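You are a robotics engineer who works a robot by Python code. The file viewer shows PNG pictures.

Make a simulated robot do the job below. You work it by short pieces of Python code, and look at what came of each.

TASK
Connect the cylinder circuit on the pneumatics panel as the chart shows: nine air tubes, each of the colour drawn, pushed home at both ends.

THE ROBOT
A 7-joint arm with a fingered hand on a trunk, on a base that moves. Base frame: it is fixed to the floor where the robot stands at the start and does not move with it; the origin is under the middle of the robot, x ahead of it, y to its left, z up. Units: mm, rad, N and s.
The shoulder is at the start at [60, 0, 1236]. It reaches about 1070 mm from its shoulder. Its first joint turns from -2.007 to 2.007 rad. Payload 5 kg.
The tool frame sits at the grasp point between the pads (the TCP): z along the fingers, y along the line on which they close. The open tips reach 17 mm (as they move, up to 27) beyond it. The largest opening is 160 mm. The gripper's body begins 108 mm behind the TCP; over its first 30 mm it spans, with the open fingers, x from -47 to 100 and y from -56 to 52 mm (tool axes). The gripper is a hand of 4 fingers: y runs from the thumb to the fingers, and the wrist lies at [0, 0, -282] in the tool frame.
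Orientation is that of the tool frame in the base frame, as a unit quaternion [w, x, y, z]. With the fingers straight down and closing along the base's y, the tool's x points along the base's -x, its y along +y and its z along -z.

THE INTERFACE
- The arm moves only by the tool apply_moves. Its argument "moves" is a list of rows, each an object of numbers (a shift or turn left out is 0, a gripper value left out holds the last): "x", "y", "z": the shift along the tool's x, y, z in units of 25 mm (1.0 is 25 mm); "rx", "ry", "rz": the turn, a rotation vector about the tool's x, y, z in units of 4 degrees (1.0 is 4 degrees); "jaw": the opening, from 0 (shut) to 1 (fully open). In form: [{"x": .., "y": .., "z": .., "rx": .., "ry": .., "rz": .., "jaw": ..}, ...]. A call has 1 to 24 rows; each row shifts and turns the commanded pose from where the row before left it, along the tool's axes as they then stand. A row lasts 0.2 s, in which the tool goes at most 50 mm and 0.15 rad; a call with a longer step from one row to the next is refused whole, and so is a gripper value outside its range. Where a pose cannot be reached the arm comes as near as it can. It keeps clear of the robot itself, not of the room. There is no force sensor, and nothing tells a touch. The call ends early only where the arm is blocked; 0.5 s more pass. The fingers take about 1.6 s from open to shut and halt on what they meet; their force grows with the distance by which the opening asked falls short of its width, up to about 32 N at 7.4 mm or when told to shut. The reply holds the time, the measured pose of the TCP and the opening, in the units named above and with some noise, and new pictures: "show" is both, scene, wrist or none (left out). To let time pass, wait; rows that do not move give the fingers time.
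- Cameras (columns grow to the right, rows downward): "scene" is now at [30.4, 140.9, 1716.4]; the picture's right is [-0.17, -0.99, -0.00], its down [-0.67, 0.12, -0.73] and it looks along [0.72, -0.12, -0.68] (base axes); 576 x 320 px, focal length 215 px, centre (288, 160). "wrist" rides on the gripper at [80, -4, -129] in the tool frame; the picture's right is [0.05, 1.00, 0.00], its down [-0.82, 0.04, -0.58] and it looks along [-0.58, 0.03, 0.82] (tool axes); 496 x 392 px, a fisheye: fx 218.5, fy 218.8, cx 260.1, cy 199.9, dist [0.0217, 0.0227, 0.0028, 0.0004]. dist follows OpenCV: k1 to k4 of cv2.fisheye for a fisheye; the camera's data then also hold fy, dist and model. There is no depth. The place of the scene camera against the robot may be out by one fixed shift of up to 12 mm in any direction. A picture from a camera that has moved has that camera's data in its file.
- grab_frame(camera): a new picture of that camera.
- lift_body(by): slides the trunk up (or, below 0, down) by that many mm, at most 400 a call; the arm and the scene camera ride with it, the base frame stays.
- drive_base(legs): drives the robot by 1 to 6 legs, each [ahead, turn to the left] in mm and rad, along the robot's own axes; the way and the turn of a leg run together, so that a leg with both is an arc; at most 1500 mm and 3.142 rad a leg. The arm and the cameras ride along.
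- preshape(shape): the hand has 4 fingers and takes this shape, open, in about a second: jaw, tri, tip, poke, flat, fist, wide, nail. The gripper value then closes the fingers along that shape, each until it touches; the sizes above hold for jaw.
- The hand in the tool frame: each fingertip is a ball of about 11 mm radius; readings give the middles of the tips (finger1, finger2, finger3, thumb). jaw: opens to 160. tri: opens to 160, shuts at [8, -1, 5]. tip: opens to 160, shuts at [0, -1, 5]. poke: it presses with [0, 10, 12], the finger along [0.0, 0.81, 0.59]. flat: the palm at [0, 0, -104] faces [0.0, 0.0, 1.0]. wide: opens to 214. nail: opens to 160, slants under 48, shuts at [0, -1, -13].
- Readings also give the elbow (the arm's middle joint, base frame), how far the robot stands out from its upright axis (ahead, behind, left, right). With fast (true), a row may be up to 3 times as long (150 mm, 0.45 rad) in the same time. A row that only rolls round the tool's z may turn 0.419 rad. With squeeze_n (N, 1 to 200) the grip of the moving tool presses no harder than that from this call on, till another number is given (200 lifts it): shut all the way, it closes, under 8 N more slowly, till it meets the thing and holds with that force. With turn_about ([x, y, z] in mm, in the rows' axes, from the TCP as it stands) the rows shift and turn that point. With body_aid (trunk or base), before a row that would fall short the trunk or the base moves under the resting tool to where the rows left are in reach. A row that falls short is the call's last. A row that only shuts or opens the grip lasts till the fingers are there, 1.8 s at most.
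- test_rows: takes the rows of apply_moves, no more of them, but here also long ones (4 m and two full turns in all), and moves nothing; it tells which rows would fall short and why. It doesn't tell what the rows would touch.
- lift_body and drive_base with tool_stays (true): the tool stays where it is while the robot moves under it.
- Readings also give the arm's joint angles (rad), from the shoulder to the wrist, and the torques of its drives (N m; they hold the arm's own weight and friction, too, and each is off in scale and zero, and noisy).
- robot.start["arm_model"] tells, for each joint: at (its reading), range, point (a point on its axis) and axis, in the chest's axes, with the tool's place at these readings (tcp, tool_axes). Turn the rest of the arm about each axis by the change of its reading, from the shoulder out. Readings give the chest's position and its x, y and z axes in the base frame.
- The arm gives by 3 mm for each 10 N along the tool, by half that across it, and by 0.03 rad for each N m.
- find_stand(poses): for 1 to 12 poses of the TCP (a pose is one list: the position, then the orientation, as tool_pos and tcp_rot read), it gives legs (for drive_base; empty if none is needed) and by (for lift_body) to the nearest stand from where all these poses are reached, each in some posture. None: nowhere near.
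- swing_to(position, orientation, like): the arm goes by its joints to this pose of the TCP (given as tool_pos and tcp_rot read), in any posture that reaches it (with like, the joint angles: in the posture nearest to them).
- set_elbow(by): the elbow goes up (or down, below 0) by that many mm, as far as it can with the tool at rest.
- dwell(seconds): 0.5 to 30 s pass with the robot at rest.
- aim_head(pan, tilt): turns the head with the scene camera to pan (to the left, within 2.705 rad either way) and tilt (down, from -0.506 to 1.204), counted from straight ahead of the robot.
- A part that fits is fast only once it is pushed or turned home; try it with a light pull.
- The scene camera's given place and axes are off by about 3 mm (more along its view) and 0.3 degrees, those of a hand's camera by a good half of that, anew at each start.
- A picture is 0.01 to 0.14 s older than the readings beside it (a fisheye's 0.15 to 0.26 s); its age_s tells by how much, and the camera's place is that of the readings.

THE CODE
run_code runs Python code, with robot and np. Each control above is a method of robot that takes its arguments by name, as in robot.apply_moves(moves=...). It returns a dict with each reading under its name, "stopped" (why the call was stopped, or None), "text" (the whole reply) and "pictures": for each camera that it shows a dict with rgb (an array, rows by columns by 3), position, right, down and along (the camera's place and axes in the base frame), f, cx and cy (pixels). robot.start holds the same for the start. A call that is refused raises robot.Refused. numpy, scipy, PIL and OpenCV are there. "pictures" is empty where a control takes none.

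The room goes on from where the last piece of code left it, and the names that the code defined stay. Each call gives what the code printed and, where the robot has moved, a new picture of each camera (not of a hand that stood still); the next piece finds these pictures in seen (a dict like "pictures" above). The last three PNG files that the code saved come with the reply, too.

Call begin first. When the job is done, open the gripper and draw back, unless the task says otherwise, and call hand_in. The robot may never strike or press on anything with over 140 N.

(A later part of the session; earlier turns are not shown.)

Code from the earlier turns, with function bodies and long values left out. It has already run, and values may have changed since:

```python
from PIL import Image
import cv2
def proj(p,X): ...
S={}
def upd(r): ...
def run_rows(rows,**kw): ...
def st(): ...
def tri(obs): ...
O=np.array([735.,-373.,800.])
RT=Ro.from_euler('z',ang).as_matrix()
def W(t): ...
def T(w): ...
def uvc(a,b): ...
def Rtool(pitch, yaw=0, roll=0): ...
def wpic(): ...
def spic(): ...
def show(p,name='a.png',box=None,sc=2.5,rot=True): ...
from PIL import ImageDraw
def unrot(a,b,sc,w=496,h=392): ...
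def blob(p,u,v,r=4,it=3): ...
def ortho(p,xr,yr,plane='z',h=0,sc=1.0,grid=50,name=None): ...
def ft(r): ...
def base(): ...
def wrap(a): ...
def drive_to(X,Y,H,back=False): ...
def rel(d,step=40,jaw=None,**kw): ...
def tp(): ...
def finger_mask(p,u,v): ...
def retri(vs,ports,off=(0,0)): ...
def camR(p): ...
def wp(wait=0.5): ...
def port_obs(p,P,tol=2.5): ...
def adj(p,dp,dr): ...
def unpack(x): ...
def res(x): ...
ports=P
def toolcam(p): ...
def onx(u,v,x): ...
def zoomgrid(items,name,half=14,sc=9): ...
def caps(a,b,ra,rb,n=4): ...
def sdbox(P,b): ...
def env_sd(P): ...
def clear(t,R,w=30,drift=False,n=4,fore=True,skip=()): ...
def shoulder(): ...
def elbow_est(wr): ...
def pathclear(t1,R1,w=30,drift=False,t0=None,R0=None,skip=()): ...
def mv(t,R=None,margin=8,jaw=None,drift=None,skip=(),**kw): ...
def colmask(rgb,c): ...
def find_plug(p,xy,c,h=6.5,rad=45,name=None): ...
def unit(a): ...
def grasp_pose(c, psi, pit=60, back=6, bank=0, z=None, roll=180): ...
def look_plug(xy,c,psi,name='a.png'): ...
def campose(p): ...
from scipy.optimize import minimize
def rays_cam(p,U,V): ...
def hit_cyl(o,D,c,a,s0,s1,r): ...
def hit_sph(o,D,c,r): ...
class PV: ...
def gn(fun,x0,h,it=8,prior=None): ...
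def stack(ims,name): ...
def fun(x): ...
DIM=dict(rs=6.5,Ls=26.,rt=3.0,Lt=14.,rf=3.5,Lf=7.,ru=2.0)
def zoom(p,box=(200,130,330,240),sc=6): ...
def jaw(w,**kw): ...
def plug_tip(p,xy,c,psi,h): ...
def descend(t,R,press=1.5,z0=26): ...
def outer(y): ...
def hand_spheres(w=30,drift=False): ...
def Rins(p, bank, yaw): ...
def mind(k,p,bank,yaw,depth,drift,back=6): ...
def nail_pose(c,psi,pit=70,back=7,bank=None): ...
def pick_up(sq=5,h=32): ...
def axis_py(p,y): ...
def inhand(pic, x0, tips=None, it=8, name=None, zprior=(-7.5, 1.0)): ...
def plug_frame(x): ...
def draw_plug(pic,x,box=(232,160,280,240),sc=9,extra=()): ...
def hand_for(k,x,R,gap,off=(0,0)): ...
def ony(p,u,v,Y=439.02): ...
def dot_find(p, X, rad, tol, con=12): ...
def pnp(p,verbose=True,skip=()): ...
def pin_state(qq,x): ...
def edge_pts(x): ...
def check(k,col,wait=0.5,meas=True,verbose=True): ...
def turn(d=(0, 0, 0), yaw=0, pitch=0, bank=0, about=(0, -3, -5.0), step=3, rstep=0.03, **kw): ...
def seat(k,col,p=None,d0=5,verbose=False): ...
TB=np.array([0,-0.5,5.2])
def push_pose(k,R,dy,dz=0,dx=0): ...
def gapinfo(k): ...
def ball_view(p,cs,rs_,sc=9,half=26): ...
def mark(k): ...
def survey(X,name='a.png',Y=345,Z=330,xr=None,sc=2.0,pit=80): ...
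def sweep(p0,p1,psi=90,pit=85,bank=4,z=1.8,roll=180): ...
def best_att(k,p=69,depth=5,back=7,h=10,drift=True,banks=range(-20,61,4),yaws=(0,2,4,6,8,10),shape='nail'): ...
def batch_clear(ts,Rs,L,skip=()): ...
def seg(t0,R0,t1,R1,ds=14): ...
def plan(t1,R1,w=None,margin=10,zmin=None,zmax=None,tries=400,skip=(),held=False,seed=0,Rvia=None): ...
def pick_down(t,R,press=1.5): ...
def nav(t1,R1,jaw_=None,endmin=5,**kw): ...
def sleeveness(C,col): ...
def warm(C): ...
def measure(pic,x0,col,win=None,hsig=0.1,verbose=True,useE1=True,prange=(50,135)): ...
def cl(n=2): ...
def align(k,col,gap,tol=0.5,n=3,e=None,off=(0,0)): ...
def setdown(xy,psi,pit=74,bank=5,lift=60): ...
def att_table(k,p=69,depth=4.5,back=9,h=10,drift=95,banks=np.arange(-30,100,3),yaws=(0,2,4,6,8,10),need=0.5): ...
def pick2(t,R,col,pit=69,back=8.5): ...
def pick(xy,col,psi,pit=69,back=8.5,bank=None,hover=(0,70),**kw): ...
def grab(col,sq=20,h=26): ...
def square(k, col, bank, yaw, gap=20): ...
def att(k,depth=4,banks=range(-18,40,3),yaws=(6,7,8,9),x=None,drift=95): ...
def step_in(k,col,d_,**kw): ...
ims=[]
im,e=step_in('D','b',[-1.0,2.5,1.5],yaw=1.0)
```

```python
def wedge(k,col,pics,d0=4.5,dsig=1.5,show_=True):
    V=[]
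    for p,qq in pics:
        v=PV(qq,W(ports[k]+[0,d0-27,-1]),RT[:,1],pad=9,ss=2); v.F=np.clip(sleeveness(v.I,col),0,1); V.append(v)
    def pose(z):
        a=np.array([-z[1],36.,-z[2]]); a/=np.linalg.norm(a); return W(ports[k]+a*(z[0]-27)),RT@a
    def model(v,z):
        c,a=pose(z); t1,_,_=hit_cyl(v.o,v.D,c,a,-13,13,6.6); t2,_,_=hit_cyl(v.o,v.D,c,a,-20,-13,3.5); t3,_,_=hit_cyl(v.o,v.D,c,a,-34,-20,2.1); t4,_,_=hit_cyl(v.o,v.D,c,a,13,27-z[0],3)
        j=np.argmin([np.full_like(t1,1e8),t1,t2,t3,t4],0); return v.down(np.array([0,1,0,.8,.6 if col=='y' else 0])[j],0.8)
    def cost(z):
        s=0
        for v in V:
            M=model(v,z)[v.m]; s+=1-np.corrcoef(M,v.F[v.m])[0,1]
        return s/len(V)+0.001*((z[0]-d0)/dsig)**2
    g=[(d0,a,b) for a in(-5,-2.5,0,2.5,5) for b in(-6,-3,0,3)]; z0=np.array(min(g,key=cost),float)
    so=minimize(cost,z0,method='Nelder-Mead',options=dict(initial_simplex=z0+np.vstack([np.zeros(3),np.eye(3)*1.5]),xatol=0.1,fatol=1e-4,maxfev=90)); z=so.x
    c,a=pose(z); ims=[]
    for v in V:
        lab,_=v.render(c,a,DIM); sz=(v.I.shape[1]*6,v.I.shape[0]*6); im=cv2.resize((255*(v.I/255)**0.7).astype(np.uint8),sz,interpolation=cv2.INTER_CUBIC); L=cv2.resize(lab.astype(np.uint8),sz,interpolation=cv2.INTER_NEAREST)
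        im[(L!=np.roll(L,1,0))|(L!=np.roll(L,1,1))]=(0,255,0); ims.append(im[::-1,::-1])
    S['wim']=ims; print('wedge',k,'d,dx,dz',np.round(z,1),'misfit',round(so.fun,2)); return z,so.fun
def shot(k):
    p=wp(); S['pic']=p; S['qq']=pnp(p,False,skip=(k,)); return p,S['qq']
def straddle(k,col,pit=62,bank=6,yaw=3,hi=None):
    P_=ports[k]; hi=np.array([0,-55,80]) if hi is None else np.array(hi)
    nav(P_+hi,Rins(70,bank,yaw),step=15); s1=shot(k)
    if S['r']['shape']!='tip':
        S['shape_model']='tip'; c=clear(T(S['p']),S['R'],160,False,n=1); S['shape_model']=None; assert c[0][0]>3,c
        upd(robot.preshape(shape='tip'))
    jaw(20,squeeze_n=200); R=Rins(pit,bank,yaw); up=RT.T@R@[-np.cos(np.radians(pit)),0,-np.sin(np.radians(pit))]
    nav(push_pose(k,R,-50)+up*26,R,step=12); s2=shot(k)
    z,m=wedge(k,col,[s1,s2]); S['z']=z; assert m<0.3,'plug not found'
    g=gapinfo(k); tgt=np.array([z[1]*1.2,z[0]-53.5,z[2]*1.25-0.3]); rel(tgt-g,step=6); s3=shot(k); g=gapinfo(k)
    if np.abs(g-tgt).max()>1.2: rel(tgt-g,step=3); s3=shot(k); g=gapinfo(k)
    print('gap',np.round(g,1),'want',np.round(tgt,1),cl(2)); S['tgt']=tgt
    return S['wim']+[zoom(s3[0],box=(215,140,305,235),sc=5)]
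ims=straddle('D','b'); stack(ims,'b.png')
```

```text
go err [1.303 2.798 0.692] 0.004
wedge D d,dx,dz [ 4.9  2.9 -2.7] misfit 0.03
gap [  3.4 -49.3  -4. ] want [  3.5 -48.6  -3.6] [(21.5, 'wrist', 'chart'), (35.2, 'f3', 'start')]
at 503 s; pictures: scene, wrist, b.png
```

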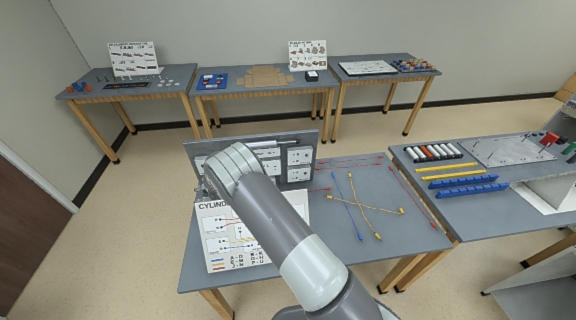

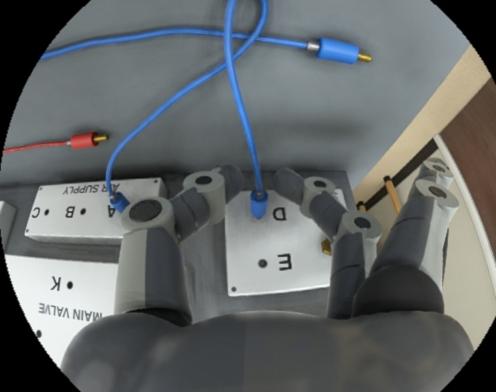

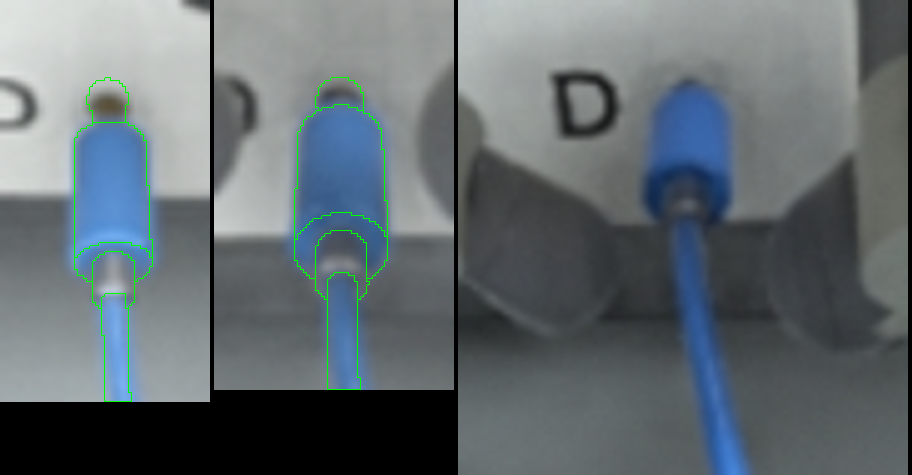

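```python
def push(k,col,maxover=13,bias=(0,0.3),nmax=10):
    g=gapinfo(k); y_cmd=g[1]; jaw(4,squeeze_n=200); robot.dwell(seconds=0.5); shot(k); g=gapinfo(k); S['drift']=True; ims=[]; j0=S['r']['joint torques'][5]; home=False
    for i in range(nmax):
        over=y_cmd-g[1]
        if g[1]>-35.2 and over>9: home=True; break
        lat=np.clip(-(g[[0,2]]-bias)*0.8,-2,2); adv=3. if over<maxover-3 else max(0,maxover-over)
        c=cl(1)[0]; yw=1.0 if (c[1]=='f3' and c[0]<min(adv,max(0,-33-g[1]))+1.5) else 0
        turn([lat[0],adv,lat[1]],yaw=yw,step=1.5,about=TB); y_cmd+=adv; shot(k); g=gapinfo(k)
        print('  ',np.round(g,1),'over',round(y_cmd-g[1],1),'w',S['r']['width'],'j6',round(S['r']['joint torques'][5]-j0,1),cl(1)[0])
    S['over']=y_cmd-g[1]; print('home' if home else 'NOT home'); return home,zoom(S['pic'],box=(215,140,305,235),sc=5)
def finish(k,col,hi=(0,-52,90),bank=5,pit=76):
    turn([0,-S['over']-3.5,0],step=3); jaw(20); S['drift']=False
    up=RT.T@S['R']@[-0.47,0,-0.88]; turn(up*28+[0,-5,0],step=8)
    nav(ports[k]+hi,Rins(pit,bank,3),step=15); s1=shot(k); z,m=wedge(k,col,[s1],d0=13.5,dsig=5); d=seat(k,col,s1[0])
    if d>12.5: mark(k)
    return S['im']
home,i1=push('D','b')
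if home: i2=finish('D','b'); stack([i1,i2],'b.png')
else: stack([i1],'b.png')
```

```text
[  1.6 -45.9  -2.2] over -0.5 w 3.8 j6 -0.2 (25.3, 'wrist', 'chart')
   [  0.6 -44.3   0.2] over 1.0 w 4.3 j6 -0.5 (27.7, 'wrist', 'chart')
   [  0.1 -41.5   0.2] over 1.2 w 2.9 j6 -0.8 (27.9, 'thtip', 'start')
   [  0.2 -39.6  -0.6] over 2.3 w 3.9 j6 -1.0 (25.9, 'thtip', 'start')
   [ -0.2 -38.4  -0.4] over 4.1 w 4.2 j6 -1.7 (24.7, 'thtip', 'start')
   [ -0.5 -37.5  -0.2] over 6.2 w 4.4 j6 -2.3 (23.8, 'thtip', 'start')
   [  0.  -30.5  -0.2] over 2.2 w 5.8 j6 -1.3 (16.7, 'thtip', 'start')
   [ -0.1 -29.2  -0.4] over 3.8 w 4.0 j6 -2.0 (15.4, 'thtip', 'start')
   [ -0.3 -27.3  -1.2] over 5.0 w 5.5 j6 -2.9 (13.6, 'thtip', 'start')
   [ -0.4 -26.2  -1.2] over 6.8 w 4.7 j6 -3.3 (12.4, 'thtip', 'start')
NOT home
at 520 s; pictures: scene, wrist, b.png
```

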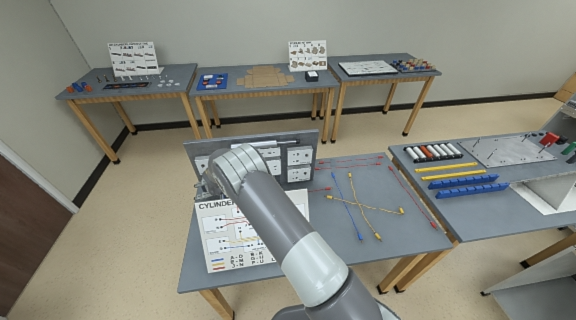

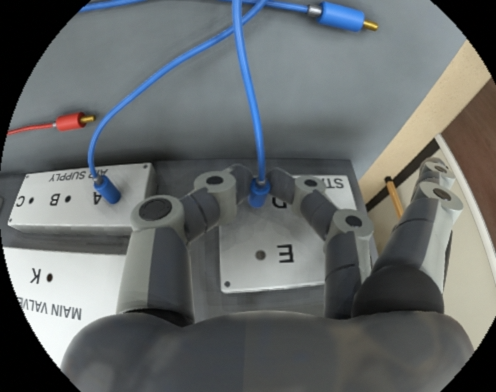

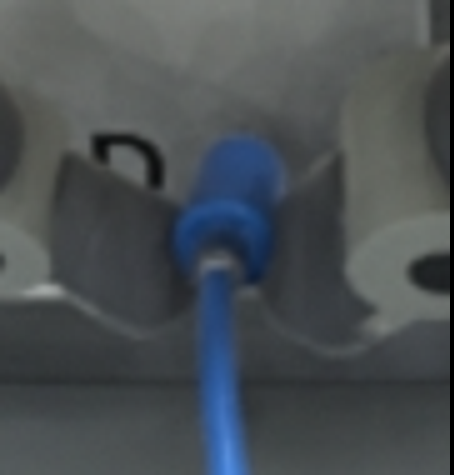

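```python
turn([0,-8,0],step=3); S['over']=5; i2=finish('D','b'); stack([i2],'b.png')
```

```text
wedge D d,dx,dz [10.1  1.6 -3.7] misfit 0.03
seat D depth 8.1 [10.6  8.3  7.6] view 54
at 526 s; pictures: scene, wrist, b.png
```

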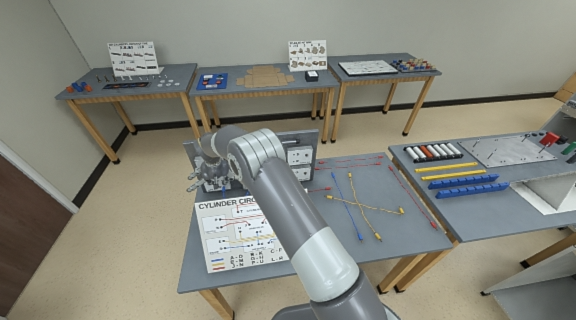

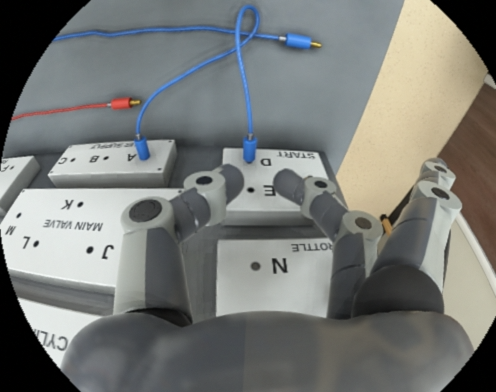

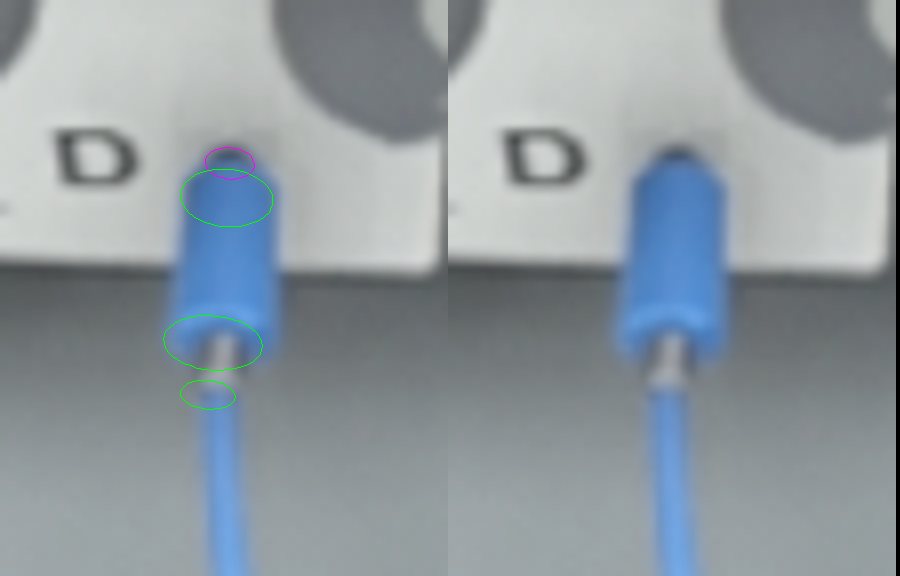

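```python
def straddle(k,col,pit=62,bank=6,yaw=3,hi=None,d0=4.5):
    P_=ports[k]; hi=np.array([0,-55,80]) if hi is None else np.array(hi)
    nav(P_+hi,Rins(70,bank,yaw),step=15); s1=shot(k)
    if S['r']['shape']!='tip':
        S['shape_model']='tip'; c=clear(T(S['p']),S['R'],160,False,n=1); S['shape_model']=None; assert c[0][0]>3,c
        upd(robot.preshape(shape='tip'))
    jaw(22,squeeze_n=200); R=Rins(pit,bank,yaw); up=RT.T@R@[-np.cos(np.radians(pit)),0,-np.sin(np.radians(pit))]
    nav(push_pose(k,R,d0-52)+up*26,R,step=12); s2=shot(k)
    z,m=wedge(k,col,[s1,s2],d0=d0); S['z']=z; assert m<0.3,'plug not found'
    g=gapinfo(k); tgt=np.array([z[1]*1.15,z[0]-48,z[2]*1.15]); rel(tgt-g,step=6); s3=shot(k); g=gapinfo(k)
    for i in range(2):
        if np.abs(g-tgt).max()>0.9: rel(tgt-g,step=3); s3=shot(k); g=gapinfo(k)
    print('gap',np.round(g,1),'want',np.round(tgt,1),cl(2)); S['tgt']=tgt
    return S['wim']+[zoom(s3[0],box=(225,150,295,230),sc=5)]
def push(k,col,maxover=15,bias=(0,0.0),nmax=12,sq=25):
    g=gapinfo(k); y_cmd=g[1]; j0=S['r']['joint torques'][5]; jaw(0,squeeze_n=sq); robot.dwell(seconds=0.8); shot(k); g=gapinfo(k); S['drift']=True; home=False; log=[]
    for i in range(nmax):
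        over=y_cmd-g[1]
        if g[1]>-34.3 and over>9: home=True; break
        if g[1]>-29.5: break
        lat=np.clip(-(g[[0,2]]-bias)*0.8,-2,2); adv=3. if over<maxover-3 else max(0,maxover-over)
        c=cl(1)[0]; yw=1.2 if (c[1]=='f3' and c[0]<min(adv+over,max(0,-32-g[1]))+1.0) else 0
        turn([lat[0],adv,lat[1]],yaw=yw,step=1.5,about=TB); y_cmd+=adv; shot(k); g=gapinfo(k)
        log.append(f"({g[0]:.1f},{g[1]:.1f},{g[2]:.1f}) ov{y_cmd-g[1]:.0f} w{S['r']['width']} j{S['r']['joint torques'][5]-j0:.1f}")
    S['over']=y_cmd-g[1]; print(' | '.join(log),cl(1)[0]); print('home' if home else 'NOT home'); return home,zoom(S['pic'],box=(225,150,295,230),sc=5)
ims=straddle('D','b',d0=10); home,i1=push('D','b'); stack(ims+[i1],'b.png')
```

```text
wedge D d,dx,dz [ 9.8  1.5 -1.8] misfit 0.03
gap [  1.4 -38.3  -2.1] want [  1.7 -38.2  -2.1] [(24.1, 'thtip', 'start'), (26.5, 'f3', 'start')]
(1.7,-40.2,-6.6) ov5 w0.0 j-3.7 | (1.3,-39.8,-7.1) ov7 w0.0 j-5.1 | (-0.4,-38.3,-8.6) ov9 w0.0 j-5.8 | (-0.4,-38.1,-8.5) ov12 w0.0 j-7.1 | (-0.3,-38.2,-8.3) ov15 w0.0 j-8.1 | (-0.3,-38.1,-8.3) ov15 w0.0 j-8.4 | (-0.3,-37.9,-8.1) ov15 w0.0 j-8.3 | (-0.2,-37.7,-7.7) ov15 w0.0 j-8.9 | (0.1,-37.7,-7.5) ov15 w0.0 j-8.3 | (0.1,-38.1,-7.3) ov15 w0.0 j-9.1 | (0.5,-37.9,-6.9) ov15 w0.0 j-9.2 | (0.7,-38.1,-6.4) ov15 w0.0 j-9.3 (8.5, 'f3', 'start')
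NOT home
at 551 s; pictures: scene, wrist, b.png
```

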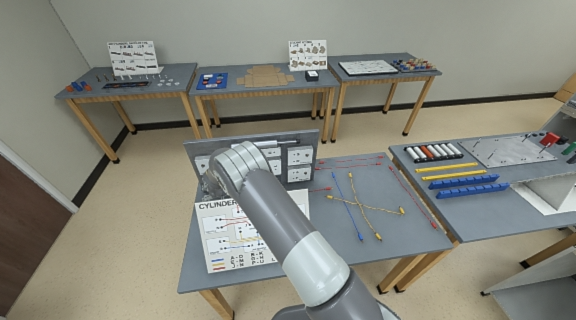

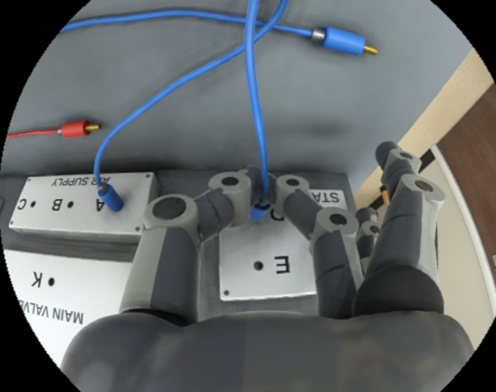

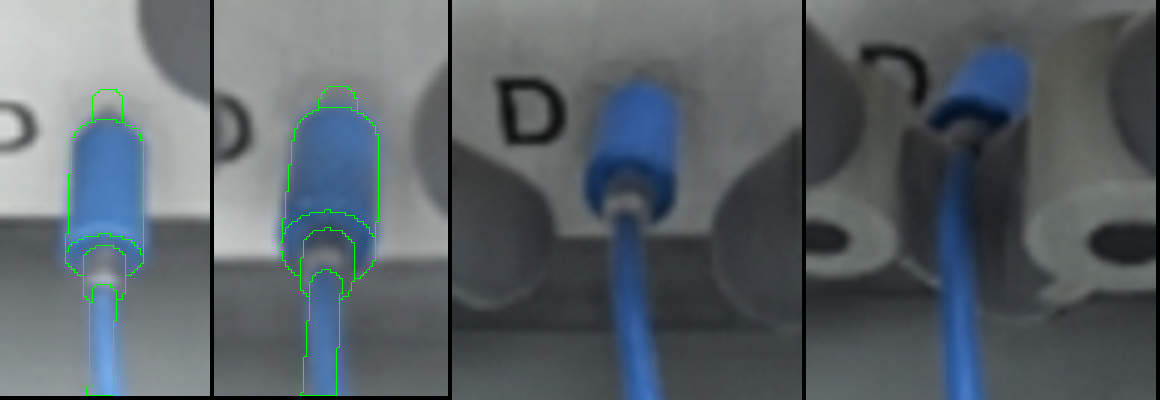

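```python
turn([1,-14,-17],step=3); shot('D'); print(gapinfo('D'),S['r']['joint torques'])
jaw(22); S['drift']=False; s3=shot('D'); g=gapinfo('D'); print(g,S['r']['joint torques'],ft(S['r']))
rel(np.array([0,-42,22])-g,step=5); s4=shot('D'); print(gapinfo('D'))
z,m=wedge('D','b',[s3,s4],d0=10,dsig=4)
def mark_gap(p,box=(225,150,295,230),sc=5,pts=None):
    im=Image.fromarray(p['rgb']).crop(box).resize(((box[2]-box[0])*sc,(box[3]-box[1])*sc),Image.BICUBIC); im=Image.fromarray((255*(np.array(im)/255.)**0.75).astype(np.uint8)); d=ImageDraw.Draw(im)
    for uv in proj(toolcam(p),[TB+[0,y,0.03*y] for y in(-12,-8,8,12)]):
        u,v=(uv-box[:2]+0.5)*sc; d.ellipse([u-2,v-2,u+2,v+2],fill=(255,0,255))
    return np.array(im)[::-1,::-1]
stack(S['wim']+[mark_gap(s3[0],sc=7)],'b.png')
```

```text
[  1.422 -38.598  -7.705] [-3.57, -50.2, -3.38, -20.82, -0.21, -4.17, -0.23]
[ -0.107 -36.791   4.159] [-4.59, -32.79, -2.38, -9.92, 0.29, -1.12, 0.01] (554.7, 22.5, [[30, 124, -15], [0, 22, 6], [-30, 124, -15], [0, -23, 4]])
[ -0.547 -42.528  22.881]
wedge D d,dx,dz [ 8.9  0.  -4.5] misfit 0.02
at 556 s; pictures: scene, wrist, b.png
```

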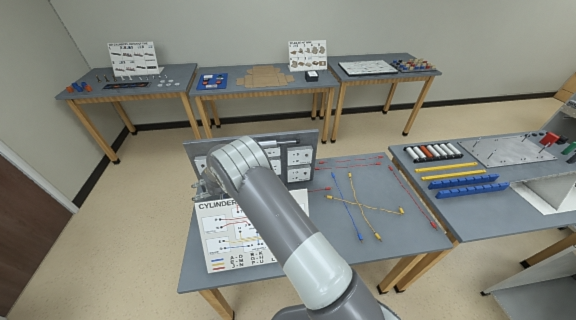

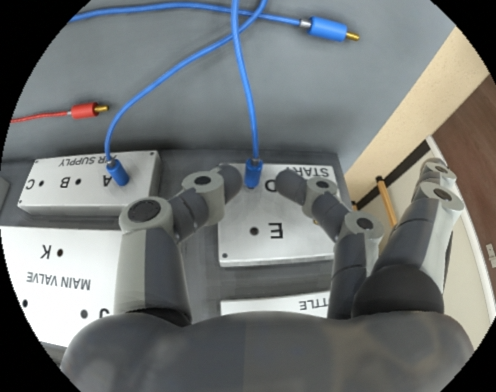

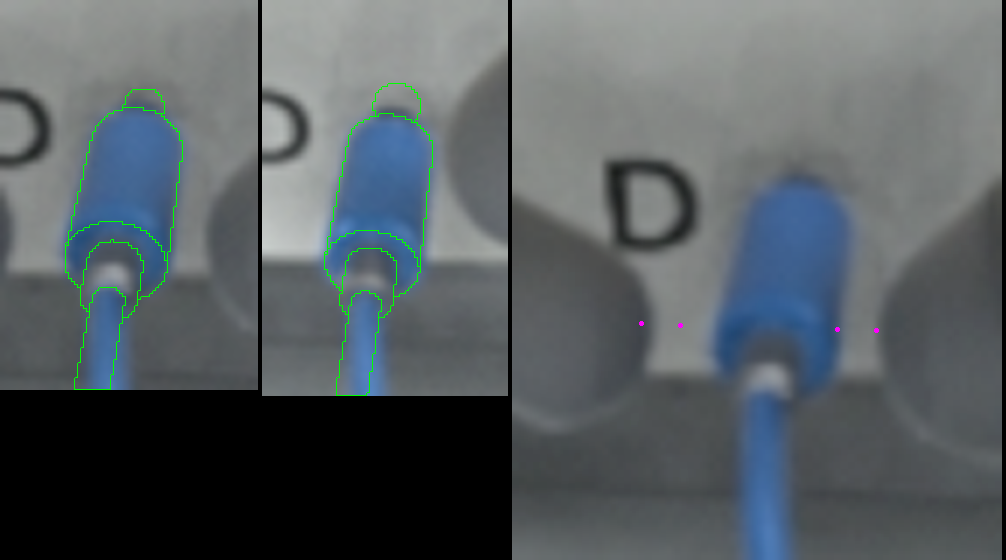

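```python
TB=np.array([0.6,-0.5,5.6])
def straddle(k,col,pit=62,bank=6,yaw=3,hi=None,d0=4.5,first=True):
    P_=ports[k]; hi=np.array([0,-55,80]) if hi is None else np.array(hi); R=Rins(pit,bank,yaw); pics=[]
    if first:
        nav(P_+hi,Rins(70,bank,yaw),step=15); pics.append(shot(k))
    if S['r']['shape']!='tip':
        S['shape_model']='tip'; c=clear(T(S['p']),S['R'],160,False,n=1); S['shape_model']=None; assert c[0][0]>3,c
        upd(robot.preshape(shape='tip'))
    jaw(22,squeeze_n=200); up=RT.T@R@[-np.cos(np.radians(pit)),0,-np.sin(np.radians(pit))]
    nav(push_pose(k,R,d0-52)+up*26,R,step=12); pics.append(shot(k))
    z,m=wedge(k,col,pics,d0=d0,dsig=1.5 if first else 0.5); assert m<0.3,'plug not found'; ims=S['wim'][:1]; d=z[0]
    for i in range(4):
        g=gapinfo(k); tgt=np.array([z[1]*1.25,d-50,z[2]*1.25])
        if i and np.abs(g-tgt).max()<0.9: break
        if i==3: break
        rel(tgt-g,step=6); s3=shot(k); z,m=wedge(k,col,[s3],d0=d,dsig=0.2)
    S['z']=z; print('gap',np.round(g,1),'want',np.round(tgt,1),cl(2))
    return ims+S['wim']+[mark_gap(s3[0])]
def push(k,col,maxover=15,nmax=12,sq=10):
    g0=gapinfo(k); y_cmd=g0[1]; j0=np.array(S['r']['joint torques']); jaw(0,squeeze_n=sq); robot.dwell(seconds=0.8); shot(k); g=gapinfo(k); S['drift']=True; home=False; log=[]; cum=np.zeros(2); S['over']=0
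    print('clamp w',S['r']['width'],np.round(g,1)); i0=mark_gap(S['pic'])
    if S['r']['width']<1.5: return False,[i0]
    for i in range(nmax):
        over=y_cmd-g[1]
        if g[1]>-34.3 and over>9: home=True; break
        if g[1]>-29.5 or S['r']['width']<1.5 or (over>maxover-0.5 and i and last<0.6): break
        lat=np.clip(-g[[0,2]]*0.8,-2,2); lat=np.clip(cum+lat,-g0[[0,2]]-2.5,-g0[[0,2]]+2.5)-cum; cum+=lat; adv=last=3. if over<maxover-3 else max(0,maxover-over)
        c=cl(1)[0]; yw=1.2 if (c[1]=='f3' and c[0]<min(adv+over,max(0,-32-g[1]))+1.0) else 0
        turn([lat[0],adv,lat[1]],yaw=yw,step=1.5,about=TB); y_cmd+=adv; shot(k); g=gapinfo(k)
        log.append(f"({g[0]:.1f},{g[1]:.1f},{g[2]:.1f}) ov{y_cmd-g[1]:.0f} w{S['r']['width']} j{S['r']['joint torques'][5]-j0[5]:.1f}")
    S['over']=y_cmd-g[1]; print(' | '.join(log),cl(1)[0]); print('home' if home else 'NOT home'); return home,[i0,mark_gap(S['pic'])]
ims=straddle('D','b',d0=9,first=False); stack(ims,'b.png')
```

```text
wedge D d,dx,dz [ 9.   0.3 -4.5] misfit 0.02
wedge D d,dx,dz [ 9.   0.2 -4.2] misfit 0.02
gap [  0.5 -41.7  -4.9] want [  0.3 -41.   -5.2] [(27.0, 'thtip', 'start'), (27.6, 'wrist', 'chart')]
at 560 s; pictures: scene, wrist, b.png
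```

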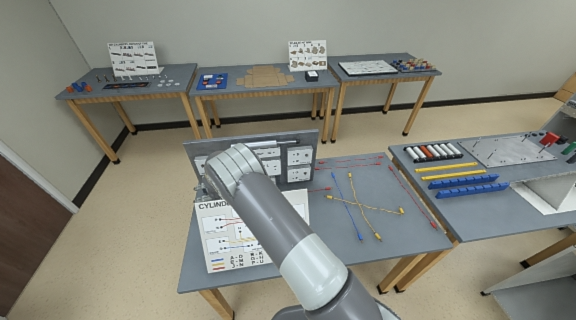

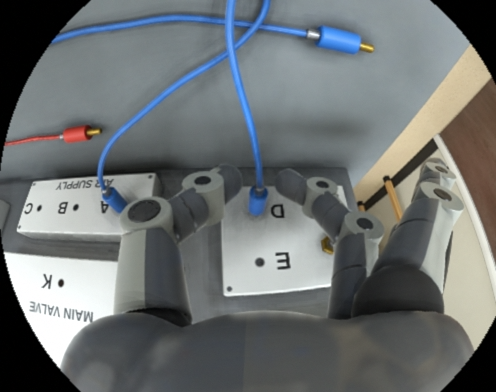

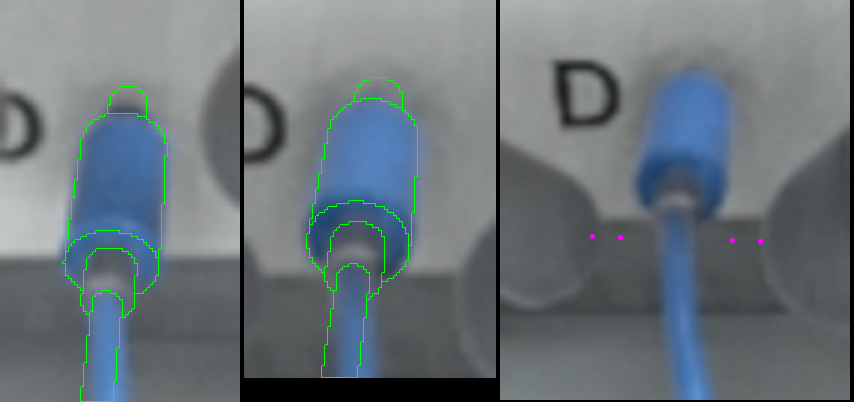

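```python
home,ims=push('D','b'); stack(ims,'b.png')
```

```text
clamp w 1.6 [  0.8 -41.9  -4.8]
(0.8,-40.9,-3.4) ov2 w2.2 j-1.2 | (0.5,-39.8,-2.8) ov4 w2.2 j-1.8 | (-0.1,-39.4,-1.8) ov7 w2.2 j-3.4 | (0.0,-38.8,-1.8) ov9 w2.2 j-4.5 | (0.3,-35.1,-2.6) ov8 w2.2 j-3.8 | (-0.0,-33.6,-2.6) ov10 w2.2 j-4.9 (2.8, 'f3', 'start')
home
at 571 s; pictures: scene, wrist, b.png
```

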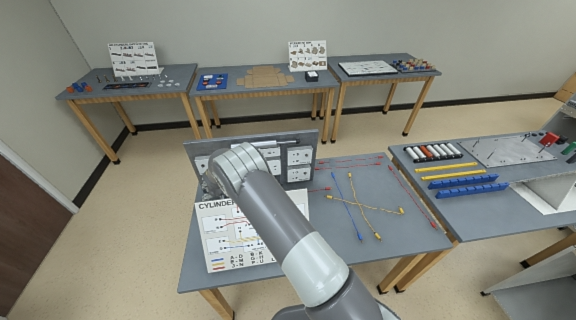

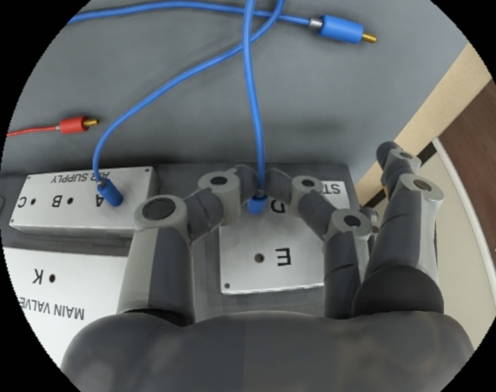

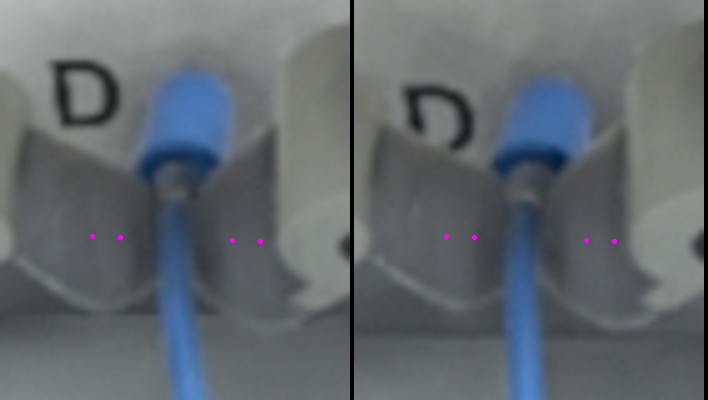

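```python
i2=finish('D','b'); stack([i2],'b.png')
```

```text
wedge D d,dx,dz [13.9  0.3 -0.1] misfit 0.03
seat D depth 13.8 [13.8 14.1 13.2] view 54
at 577 s; pictures: scene, wrist, b.png
```

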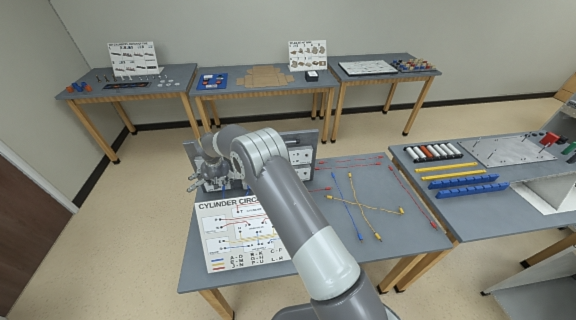

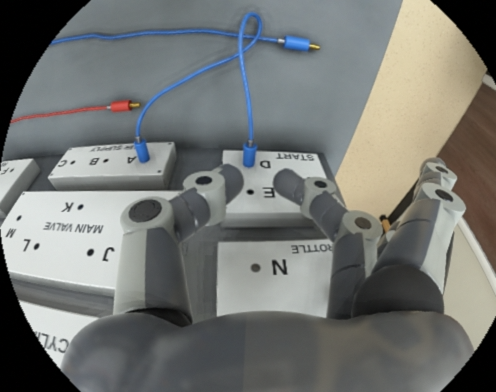

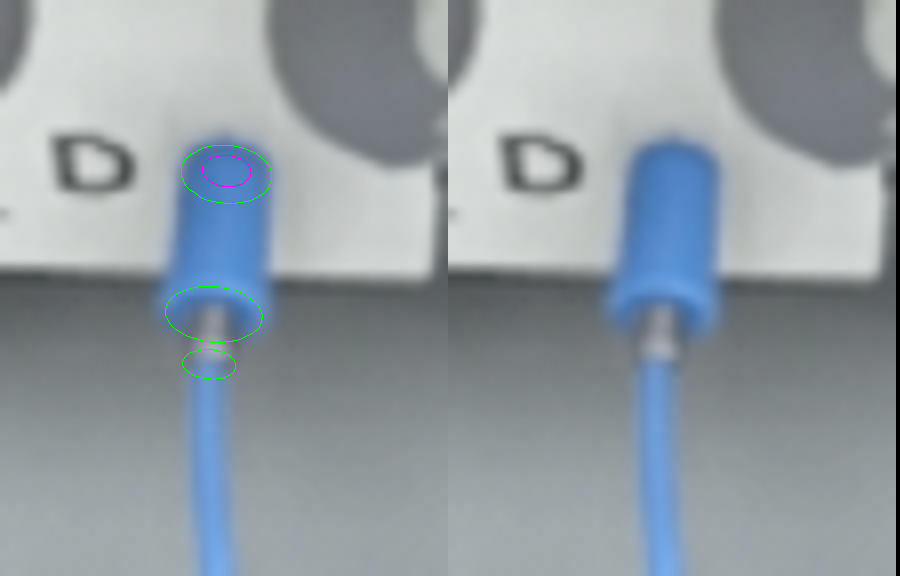

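```python
nav([260,360,220],Rtool(78,0,180)); upd(robot.preshape(shape='nail')); jaw(24)
def topview(XY,Z=300,pit=82,yaw=0):
    nav([XY[0],XY[1],Z],Rtool(pit,yaw,180)); return wp()
def mosaic(ps,xr,yr,sc=1.2,name='a.png',h=6.5):
    out=None; best=None
    for p in ps:
        im=np.array(ortho(p,xr,yr,h=h,sc=sc,grid=0)); xs=np.arange(xr[0],xr[1],1/sc); ys=np.arange(yr[1],yr[0],-1/sc); XX,YY=np.meshgrid(xs,ys)
        P_=np.stack([XX,YY,0*XX+h],-1).reshape(-1,3)@RT.T+O; uv=proj(p,P_).reshape(*XX.shape,2); d=np.linalg.norm(P_-p['position'],axis=1).reshape(XX.shape)
        bad=(uv[...,1]<2)|(np.hypot(uv[...,0]-260,uv[...,1]-200)>255)|(uv[...,0]<2)|(uv[...,0]>493)|(uv[...,1]>172)|((uv[...,0]>405)&(uv[...,1]>150))
        d=d+bad*5000
        if out is None: out=im; best=d
        else: m=d<best; out[m]=im[m]; best=np.minimum(best,d)
    im=Image.fromarray(out); dw=ImageDraw.Draw(im)
    for x in range(int(np.ceil(xr[0]/50))*50,int(xr[1]),50):
        if x%100==0: dw.text(((x-xr[0])*sc+2,2),str(x),fill=(255,0,255))
        for y in range(int(np.ceil(yr[0]/50))*50,int(yr[1]),50):
            u,v=(x-xr[0])*sc,(yr[1]-y)*sc; dw.line([u-2,v,u+2,v],fill=(255,0,255)); dw.line([u,v-2,u,v+2],fill=(255,0,255))
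    for y in range(int(np.ceil(yr[0]/100))*100,int(yr[1]),100): dw.text((2,(yr[1]-y)*sc),str(y),fill=(255,0,255))
    im.save(name)
ps=[topview((300,365),Z=230),topview((760,420),Z=300),topview((880,200),Z=300)]
mosaic(ps,(50,1160),(0,630))
```

```text
via [[682.0, 382.0, 279.0]]
at 591 s; pictures: scene, wrist, a.png
```

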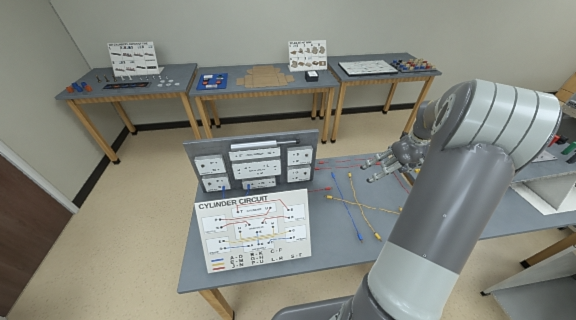

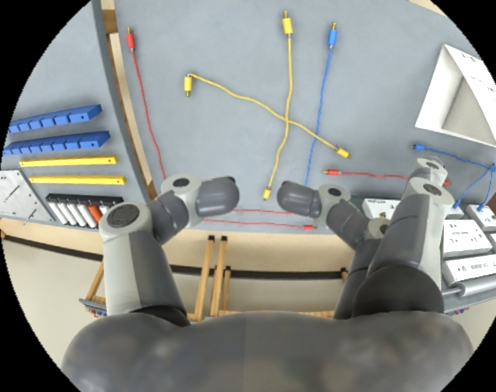

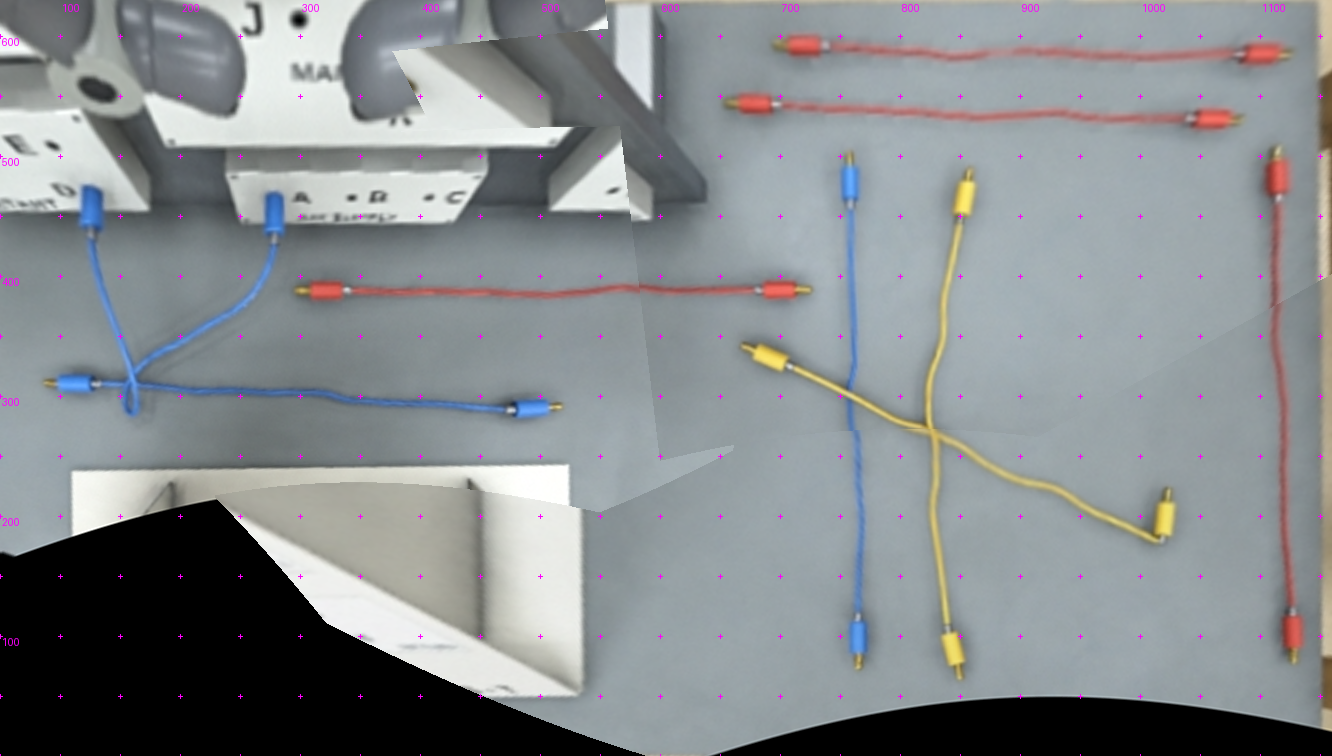

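```python
nav([640,300,200],Rtool(75,-85,180))
pick([493,290],'b',3,hover=(0,45)); i1=S['im'][:,:432]; i2=grab('b',sq=30); stack([i1,i2[:,:432]],'b.png')
```

```text
via [[564.0, 287.0, 131.0]]
plug [492.9 289. ] 4.5 29.8 14.4
down [-0.5  1.1 -0.1] [1.6 0.4 0.7] [-4.57, -27.09, -5.81, -7.34, 0.29, -0.76, 0.13]
plug in hand [ 7.6 -2.7  9.  69.4 -0.8] res [ 0.3 -0.7 -1.9  1.6] w 5.0 21.0
(602.5, 7.5, [[30, 119, -9], [0, 12, -12], [-30, 115, -8], [0, -18, -15]])
(604.9, 6.1, [[30, 110, -3], [0, 12, -11], [-30, 109, -4], [0, -18, -14]])
(606.8, 4.4, [[30, 94, 4], [0, 12, -11], [-31, 94, 5], [-1, -17, -15]])
plug in hand [ 8.5 -3.3 10.  70.2 -0.5] res [ 0.3 -0.7 -1.4  1.3] w 5.7 22.0
at 607 s; pictures: scene, wrist, a.png, b.png
```

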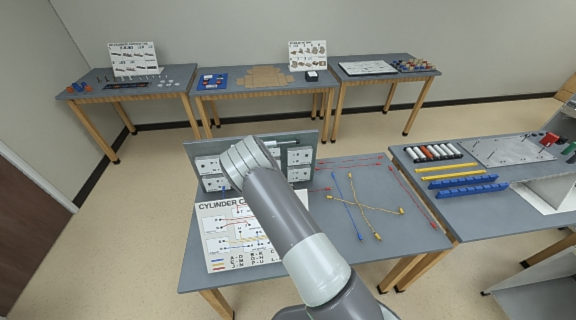

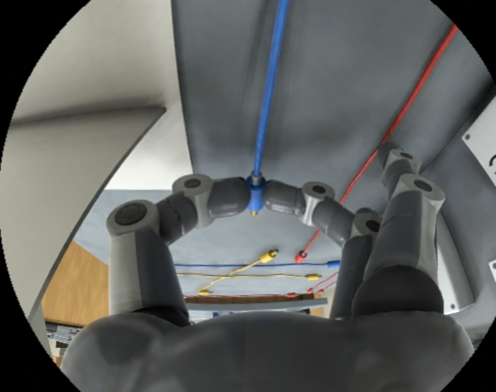

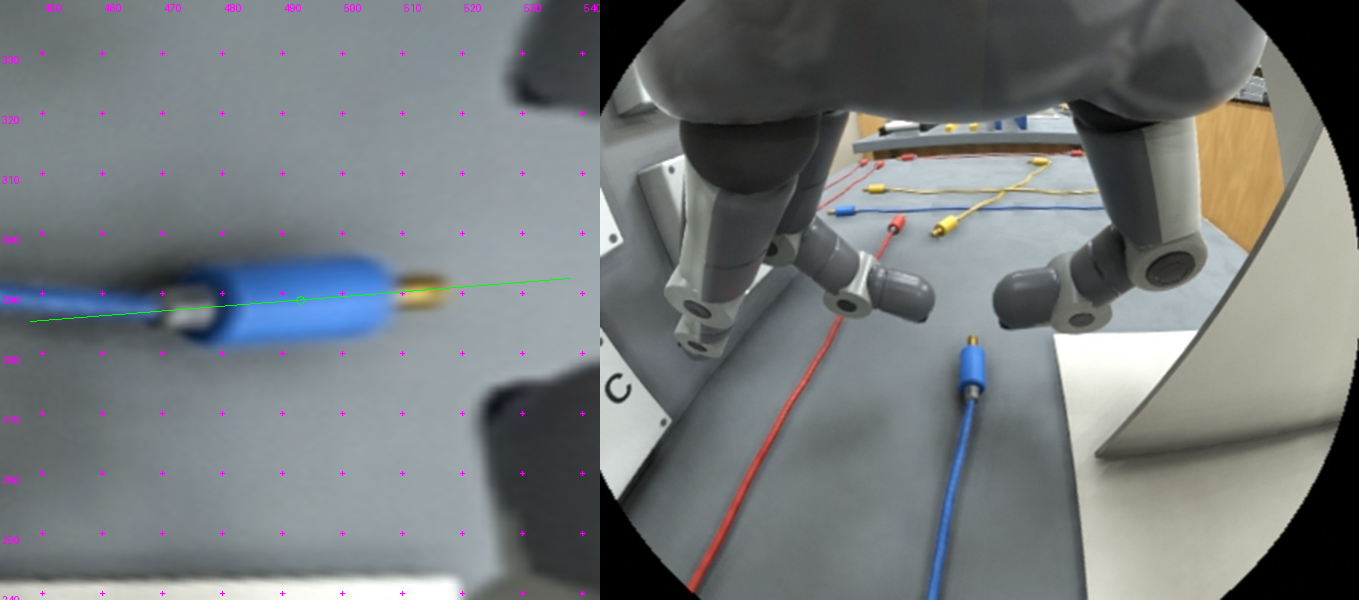

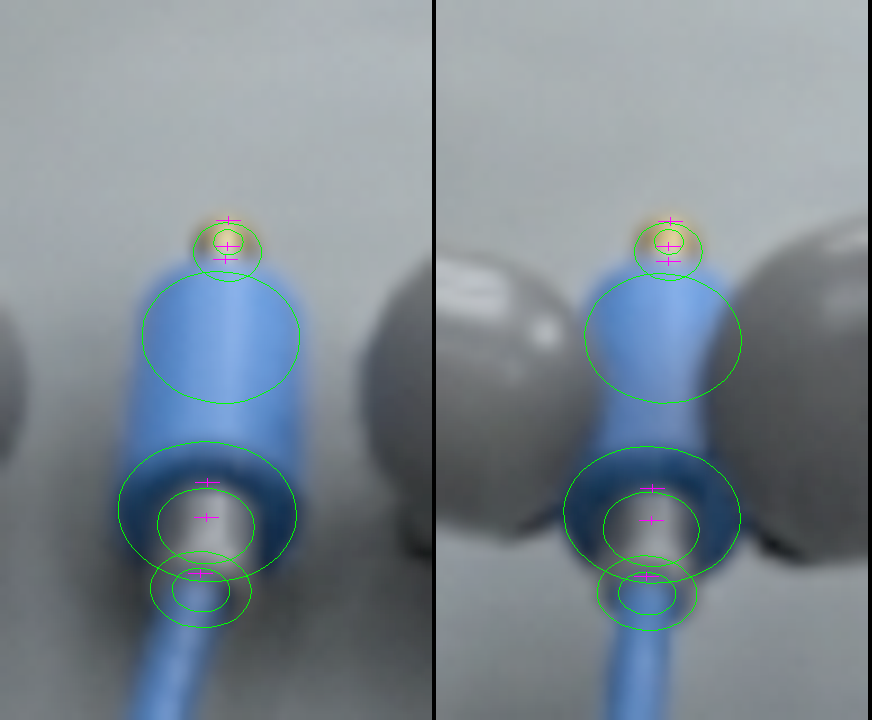

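```python
import inspect
names=['upd','go','rel','turn','tp','st','ft','jaw','wp','wpic','spic','show','zoom','stack','Rtool','Rins','clear','cl','mv','nav']
import dis
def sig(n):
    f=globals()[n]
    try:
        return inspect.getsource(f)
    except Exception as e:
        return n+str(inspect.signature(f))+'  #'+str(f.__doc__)
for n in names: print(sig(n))
```

```text
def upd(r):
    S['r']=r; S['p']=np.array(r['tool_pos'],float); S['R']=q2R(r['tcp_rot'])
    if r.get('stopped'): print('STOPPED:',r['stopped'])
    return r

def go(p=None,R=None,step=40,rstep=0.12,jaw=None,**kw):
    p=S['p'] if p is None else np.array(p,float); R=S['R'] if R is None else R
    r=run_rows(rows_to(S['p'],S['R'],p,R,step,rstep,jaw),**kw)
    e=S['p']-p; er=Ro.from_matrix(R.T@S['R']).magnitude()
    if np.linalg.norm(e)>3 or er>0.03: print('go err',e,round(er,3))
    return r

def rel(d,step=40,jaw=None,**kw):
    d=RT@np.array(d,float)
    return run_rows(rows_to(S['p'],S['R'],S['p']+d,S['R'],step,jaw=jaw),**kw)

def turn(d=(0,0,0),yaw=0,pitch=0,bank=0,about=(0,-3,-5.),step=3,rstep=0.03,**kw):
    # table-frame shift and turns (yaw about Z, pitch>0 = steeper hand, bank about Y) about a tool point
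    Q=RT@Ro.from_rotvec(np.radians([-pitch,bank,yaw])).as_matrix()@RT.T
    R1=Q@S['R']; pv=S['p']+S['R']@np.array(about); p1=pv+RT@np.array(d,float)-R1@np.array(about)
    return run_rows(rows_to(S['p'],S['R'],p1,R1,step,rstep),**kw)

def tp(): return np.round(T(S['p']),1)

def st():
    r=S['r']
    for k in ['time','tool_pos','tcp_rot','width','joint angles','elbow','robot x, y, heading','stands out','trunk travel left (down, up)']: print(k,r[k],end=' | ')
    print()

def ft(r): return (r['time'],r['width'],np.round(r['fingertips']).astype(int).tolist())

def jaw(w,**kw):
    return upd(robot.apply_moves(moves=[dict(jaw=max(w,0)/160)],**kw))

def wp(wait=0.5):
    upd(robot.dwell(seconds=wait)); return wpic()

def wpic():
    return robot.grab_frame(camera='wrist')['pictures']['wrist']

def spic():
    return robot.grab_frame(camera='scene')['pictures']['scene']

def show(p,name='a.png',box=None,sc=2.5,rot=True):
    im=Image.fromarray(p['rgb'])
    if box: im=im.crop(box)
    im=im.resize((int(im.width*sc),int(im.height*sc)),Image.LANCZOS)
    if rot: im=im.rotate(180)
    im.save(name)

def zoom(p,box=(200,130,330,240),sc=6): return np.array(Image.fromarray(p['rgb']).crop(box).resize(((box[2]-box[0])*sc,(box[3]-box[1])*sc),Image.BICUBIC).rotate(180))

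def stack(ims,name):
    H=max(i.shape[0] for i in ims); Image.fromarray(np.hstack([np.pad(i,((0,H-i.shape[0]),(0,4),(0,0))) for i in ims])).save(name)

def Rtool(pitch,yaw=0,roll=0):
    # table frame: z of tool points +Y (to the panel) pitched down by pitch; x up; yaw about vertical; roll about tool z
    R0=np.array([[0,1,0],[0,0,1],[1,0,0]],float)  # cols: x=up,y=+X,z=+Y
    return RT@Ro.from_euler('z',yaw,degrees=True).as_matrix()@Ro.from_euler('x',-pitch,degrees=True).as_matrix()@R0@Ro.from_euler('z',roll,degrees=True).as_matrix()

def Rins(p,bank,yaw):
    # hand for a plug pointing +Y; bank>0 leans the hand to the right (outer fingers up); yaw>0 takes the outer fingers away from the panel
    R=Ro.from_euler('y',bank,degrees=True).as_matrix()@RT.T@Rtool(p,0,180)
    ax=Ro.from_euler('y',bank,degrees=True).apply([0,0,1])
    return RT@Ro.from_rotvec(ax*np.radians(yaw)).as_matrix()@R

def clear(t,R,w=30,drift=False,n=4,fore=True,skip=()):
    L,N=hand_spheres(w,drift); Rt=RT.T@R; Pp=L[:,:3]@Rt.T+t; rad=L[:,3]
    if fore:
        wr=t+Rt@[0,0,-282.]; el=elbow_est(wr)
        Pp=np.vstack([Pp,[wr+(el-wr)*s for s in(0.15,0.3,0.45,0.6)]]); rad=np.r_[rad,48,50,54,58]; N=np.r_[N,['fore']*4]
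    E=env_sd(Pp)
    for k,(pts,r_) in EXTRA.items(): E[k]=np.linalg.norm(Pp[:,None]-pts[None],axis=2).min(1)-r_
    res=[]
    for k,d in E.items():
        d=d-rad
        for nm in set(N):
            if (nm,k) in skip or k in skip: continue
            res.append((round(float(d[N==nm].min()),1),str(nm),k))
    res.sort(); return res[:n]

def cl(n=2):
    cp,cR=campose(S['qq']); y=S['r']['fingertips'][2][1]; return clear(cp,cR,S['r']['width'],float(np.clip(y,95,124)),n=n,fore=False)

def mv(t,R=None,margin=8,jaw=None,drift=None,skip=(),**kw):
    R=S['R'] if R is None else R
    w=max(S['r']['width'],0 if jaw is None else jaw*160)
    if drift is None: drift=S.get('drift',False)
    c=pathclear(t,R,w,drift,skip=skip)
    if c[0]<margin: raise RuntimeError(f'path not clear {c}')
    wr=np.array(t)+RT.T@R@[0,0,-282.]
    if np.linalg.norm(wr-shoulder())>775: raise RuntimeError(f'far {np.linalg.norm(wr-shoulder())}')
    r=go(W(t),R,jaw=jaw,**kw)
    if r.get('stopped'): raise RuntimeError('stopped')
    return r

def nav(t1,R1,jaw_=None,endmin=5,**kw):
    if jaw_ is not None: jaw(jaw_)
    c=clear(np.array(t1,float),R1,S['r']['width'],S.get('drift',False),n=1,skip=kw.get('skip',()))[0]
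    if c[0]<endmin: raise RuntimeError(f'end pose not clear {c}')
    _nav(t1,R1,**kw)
at 607 s; pictures: none, as the robot has not moved
```

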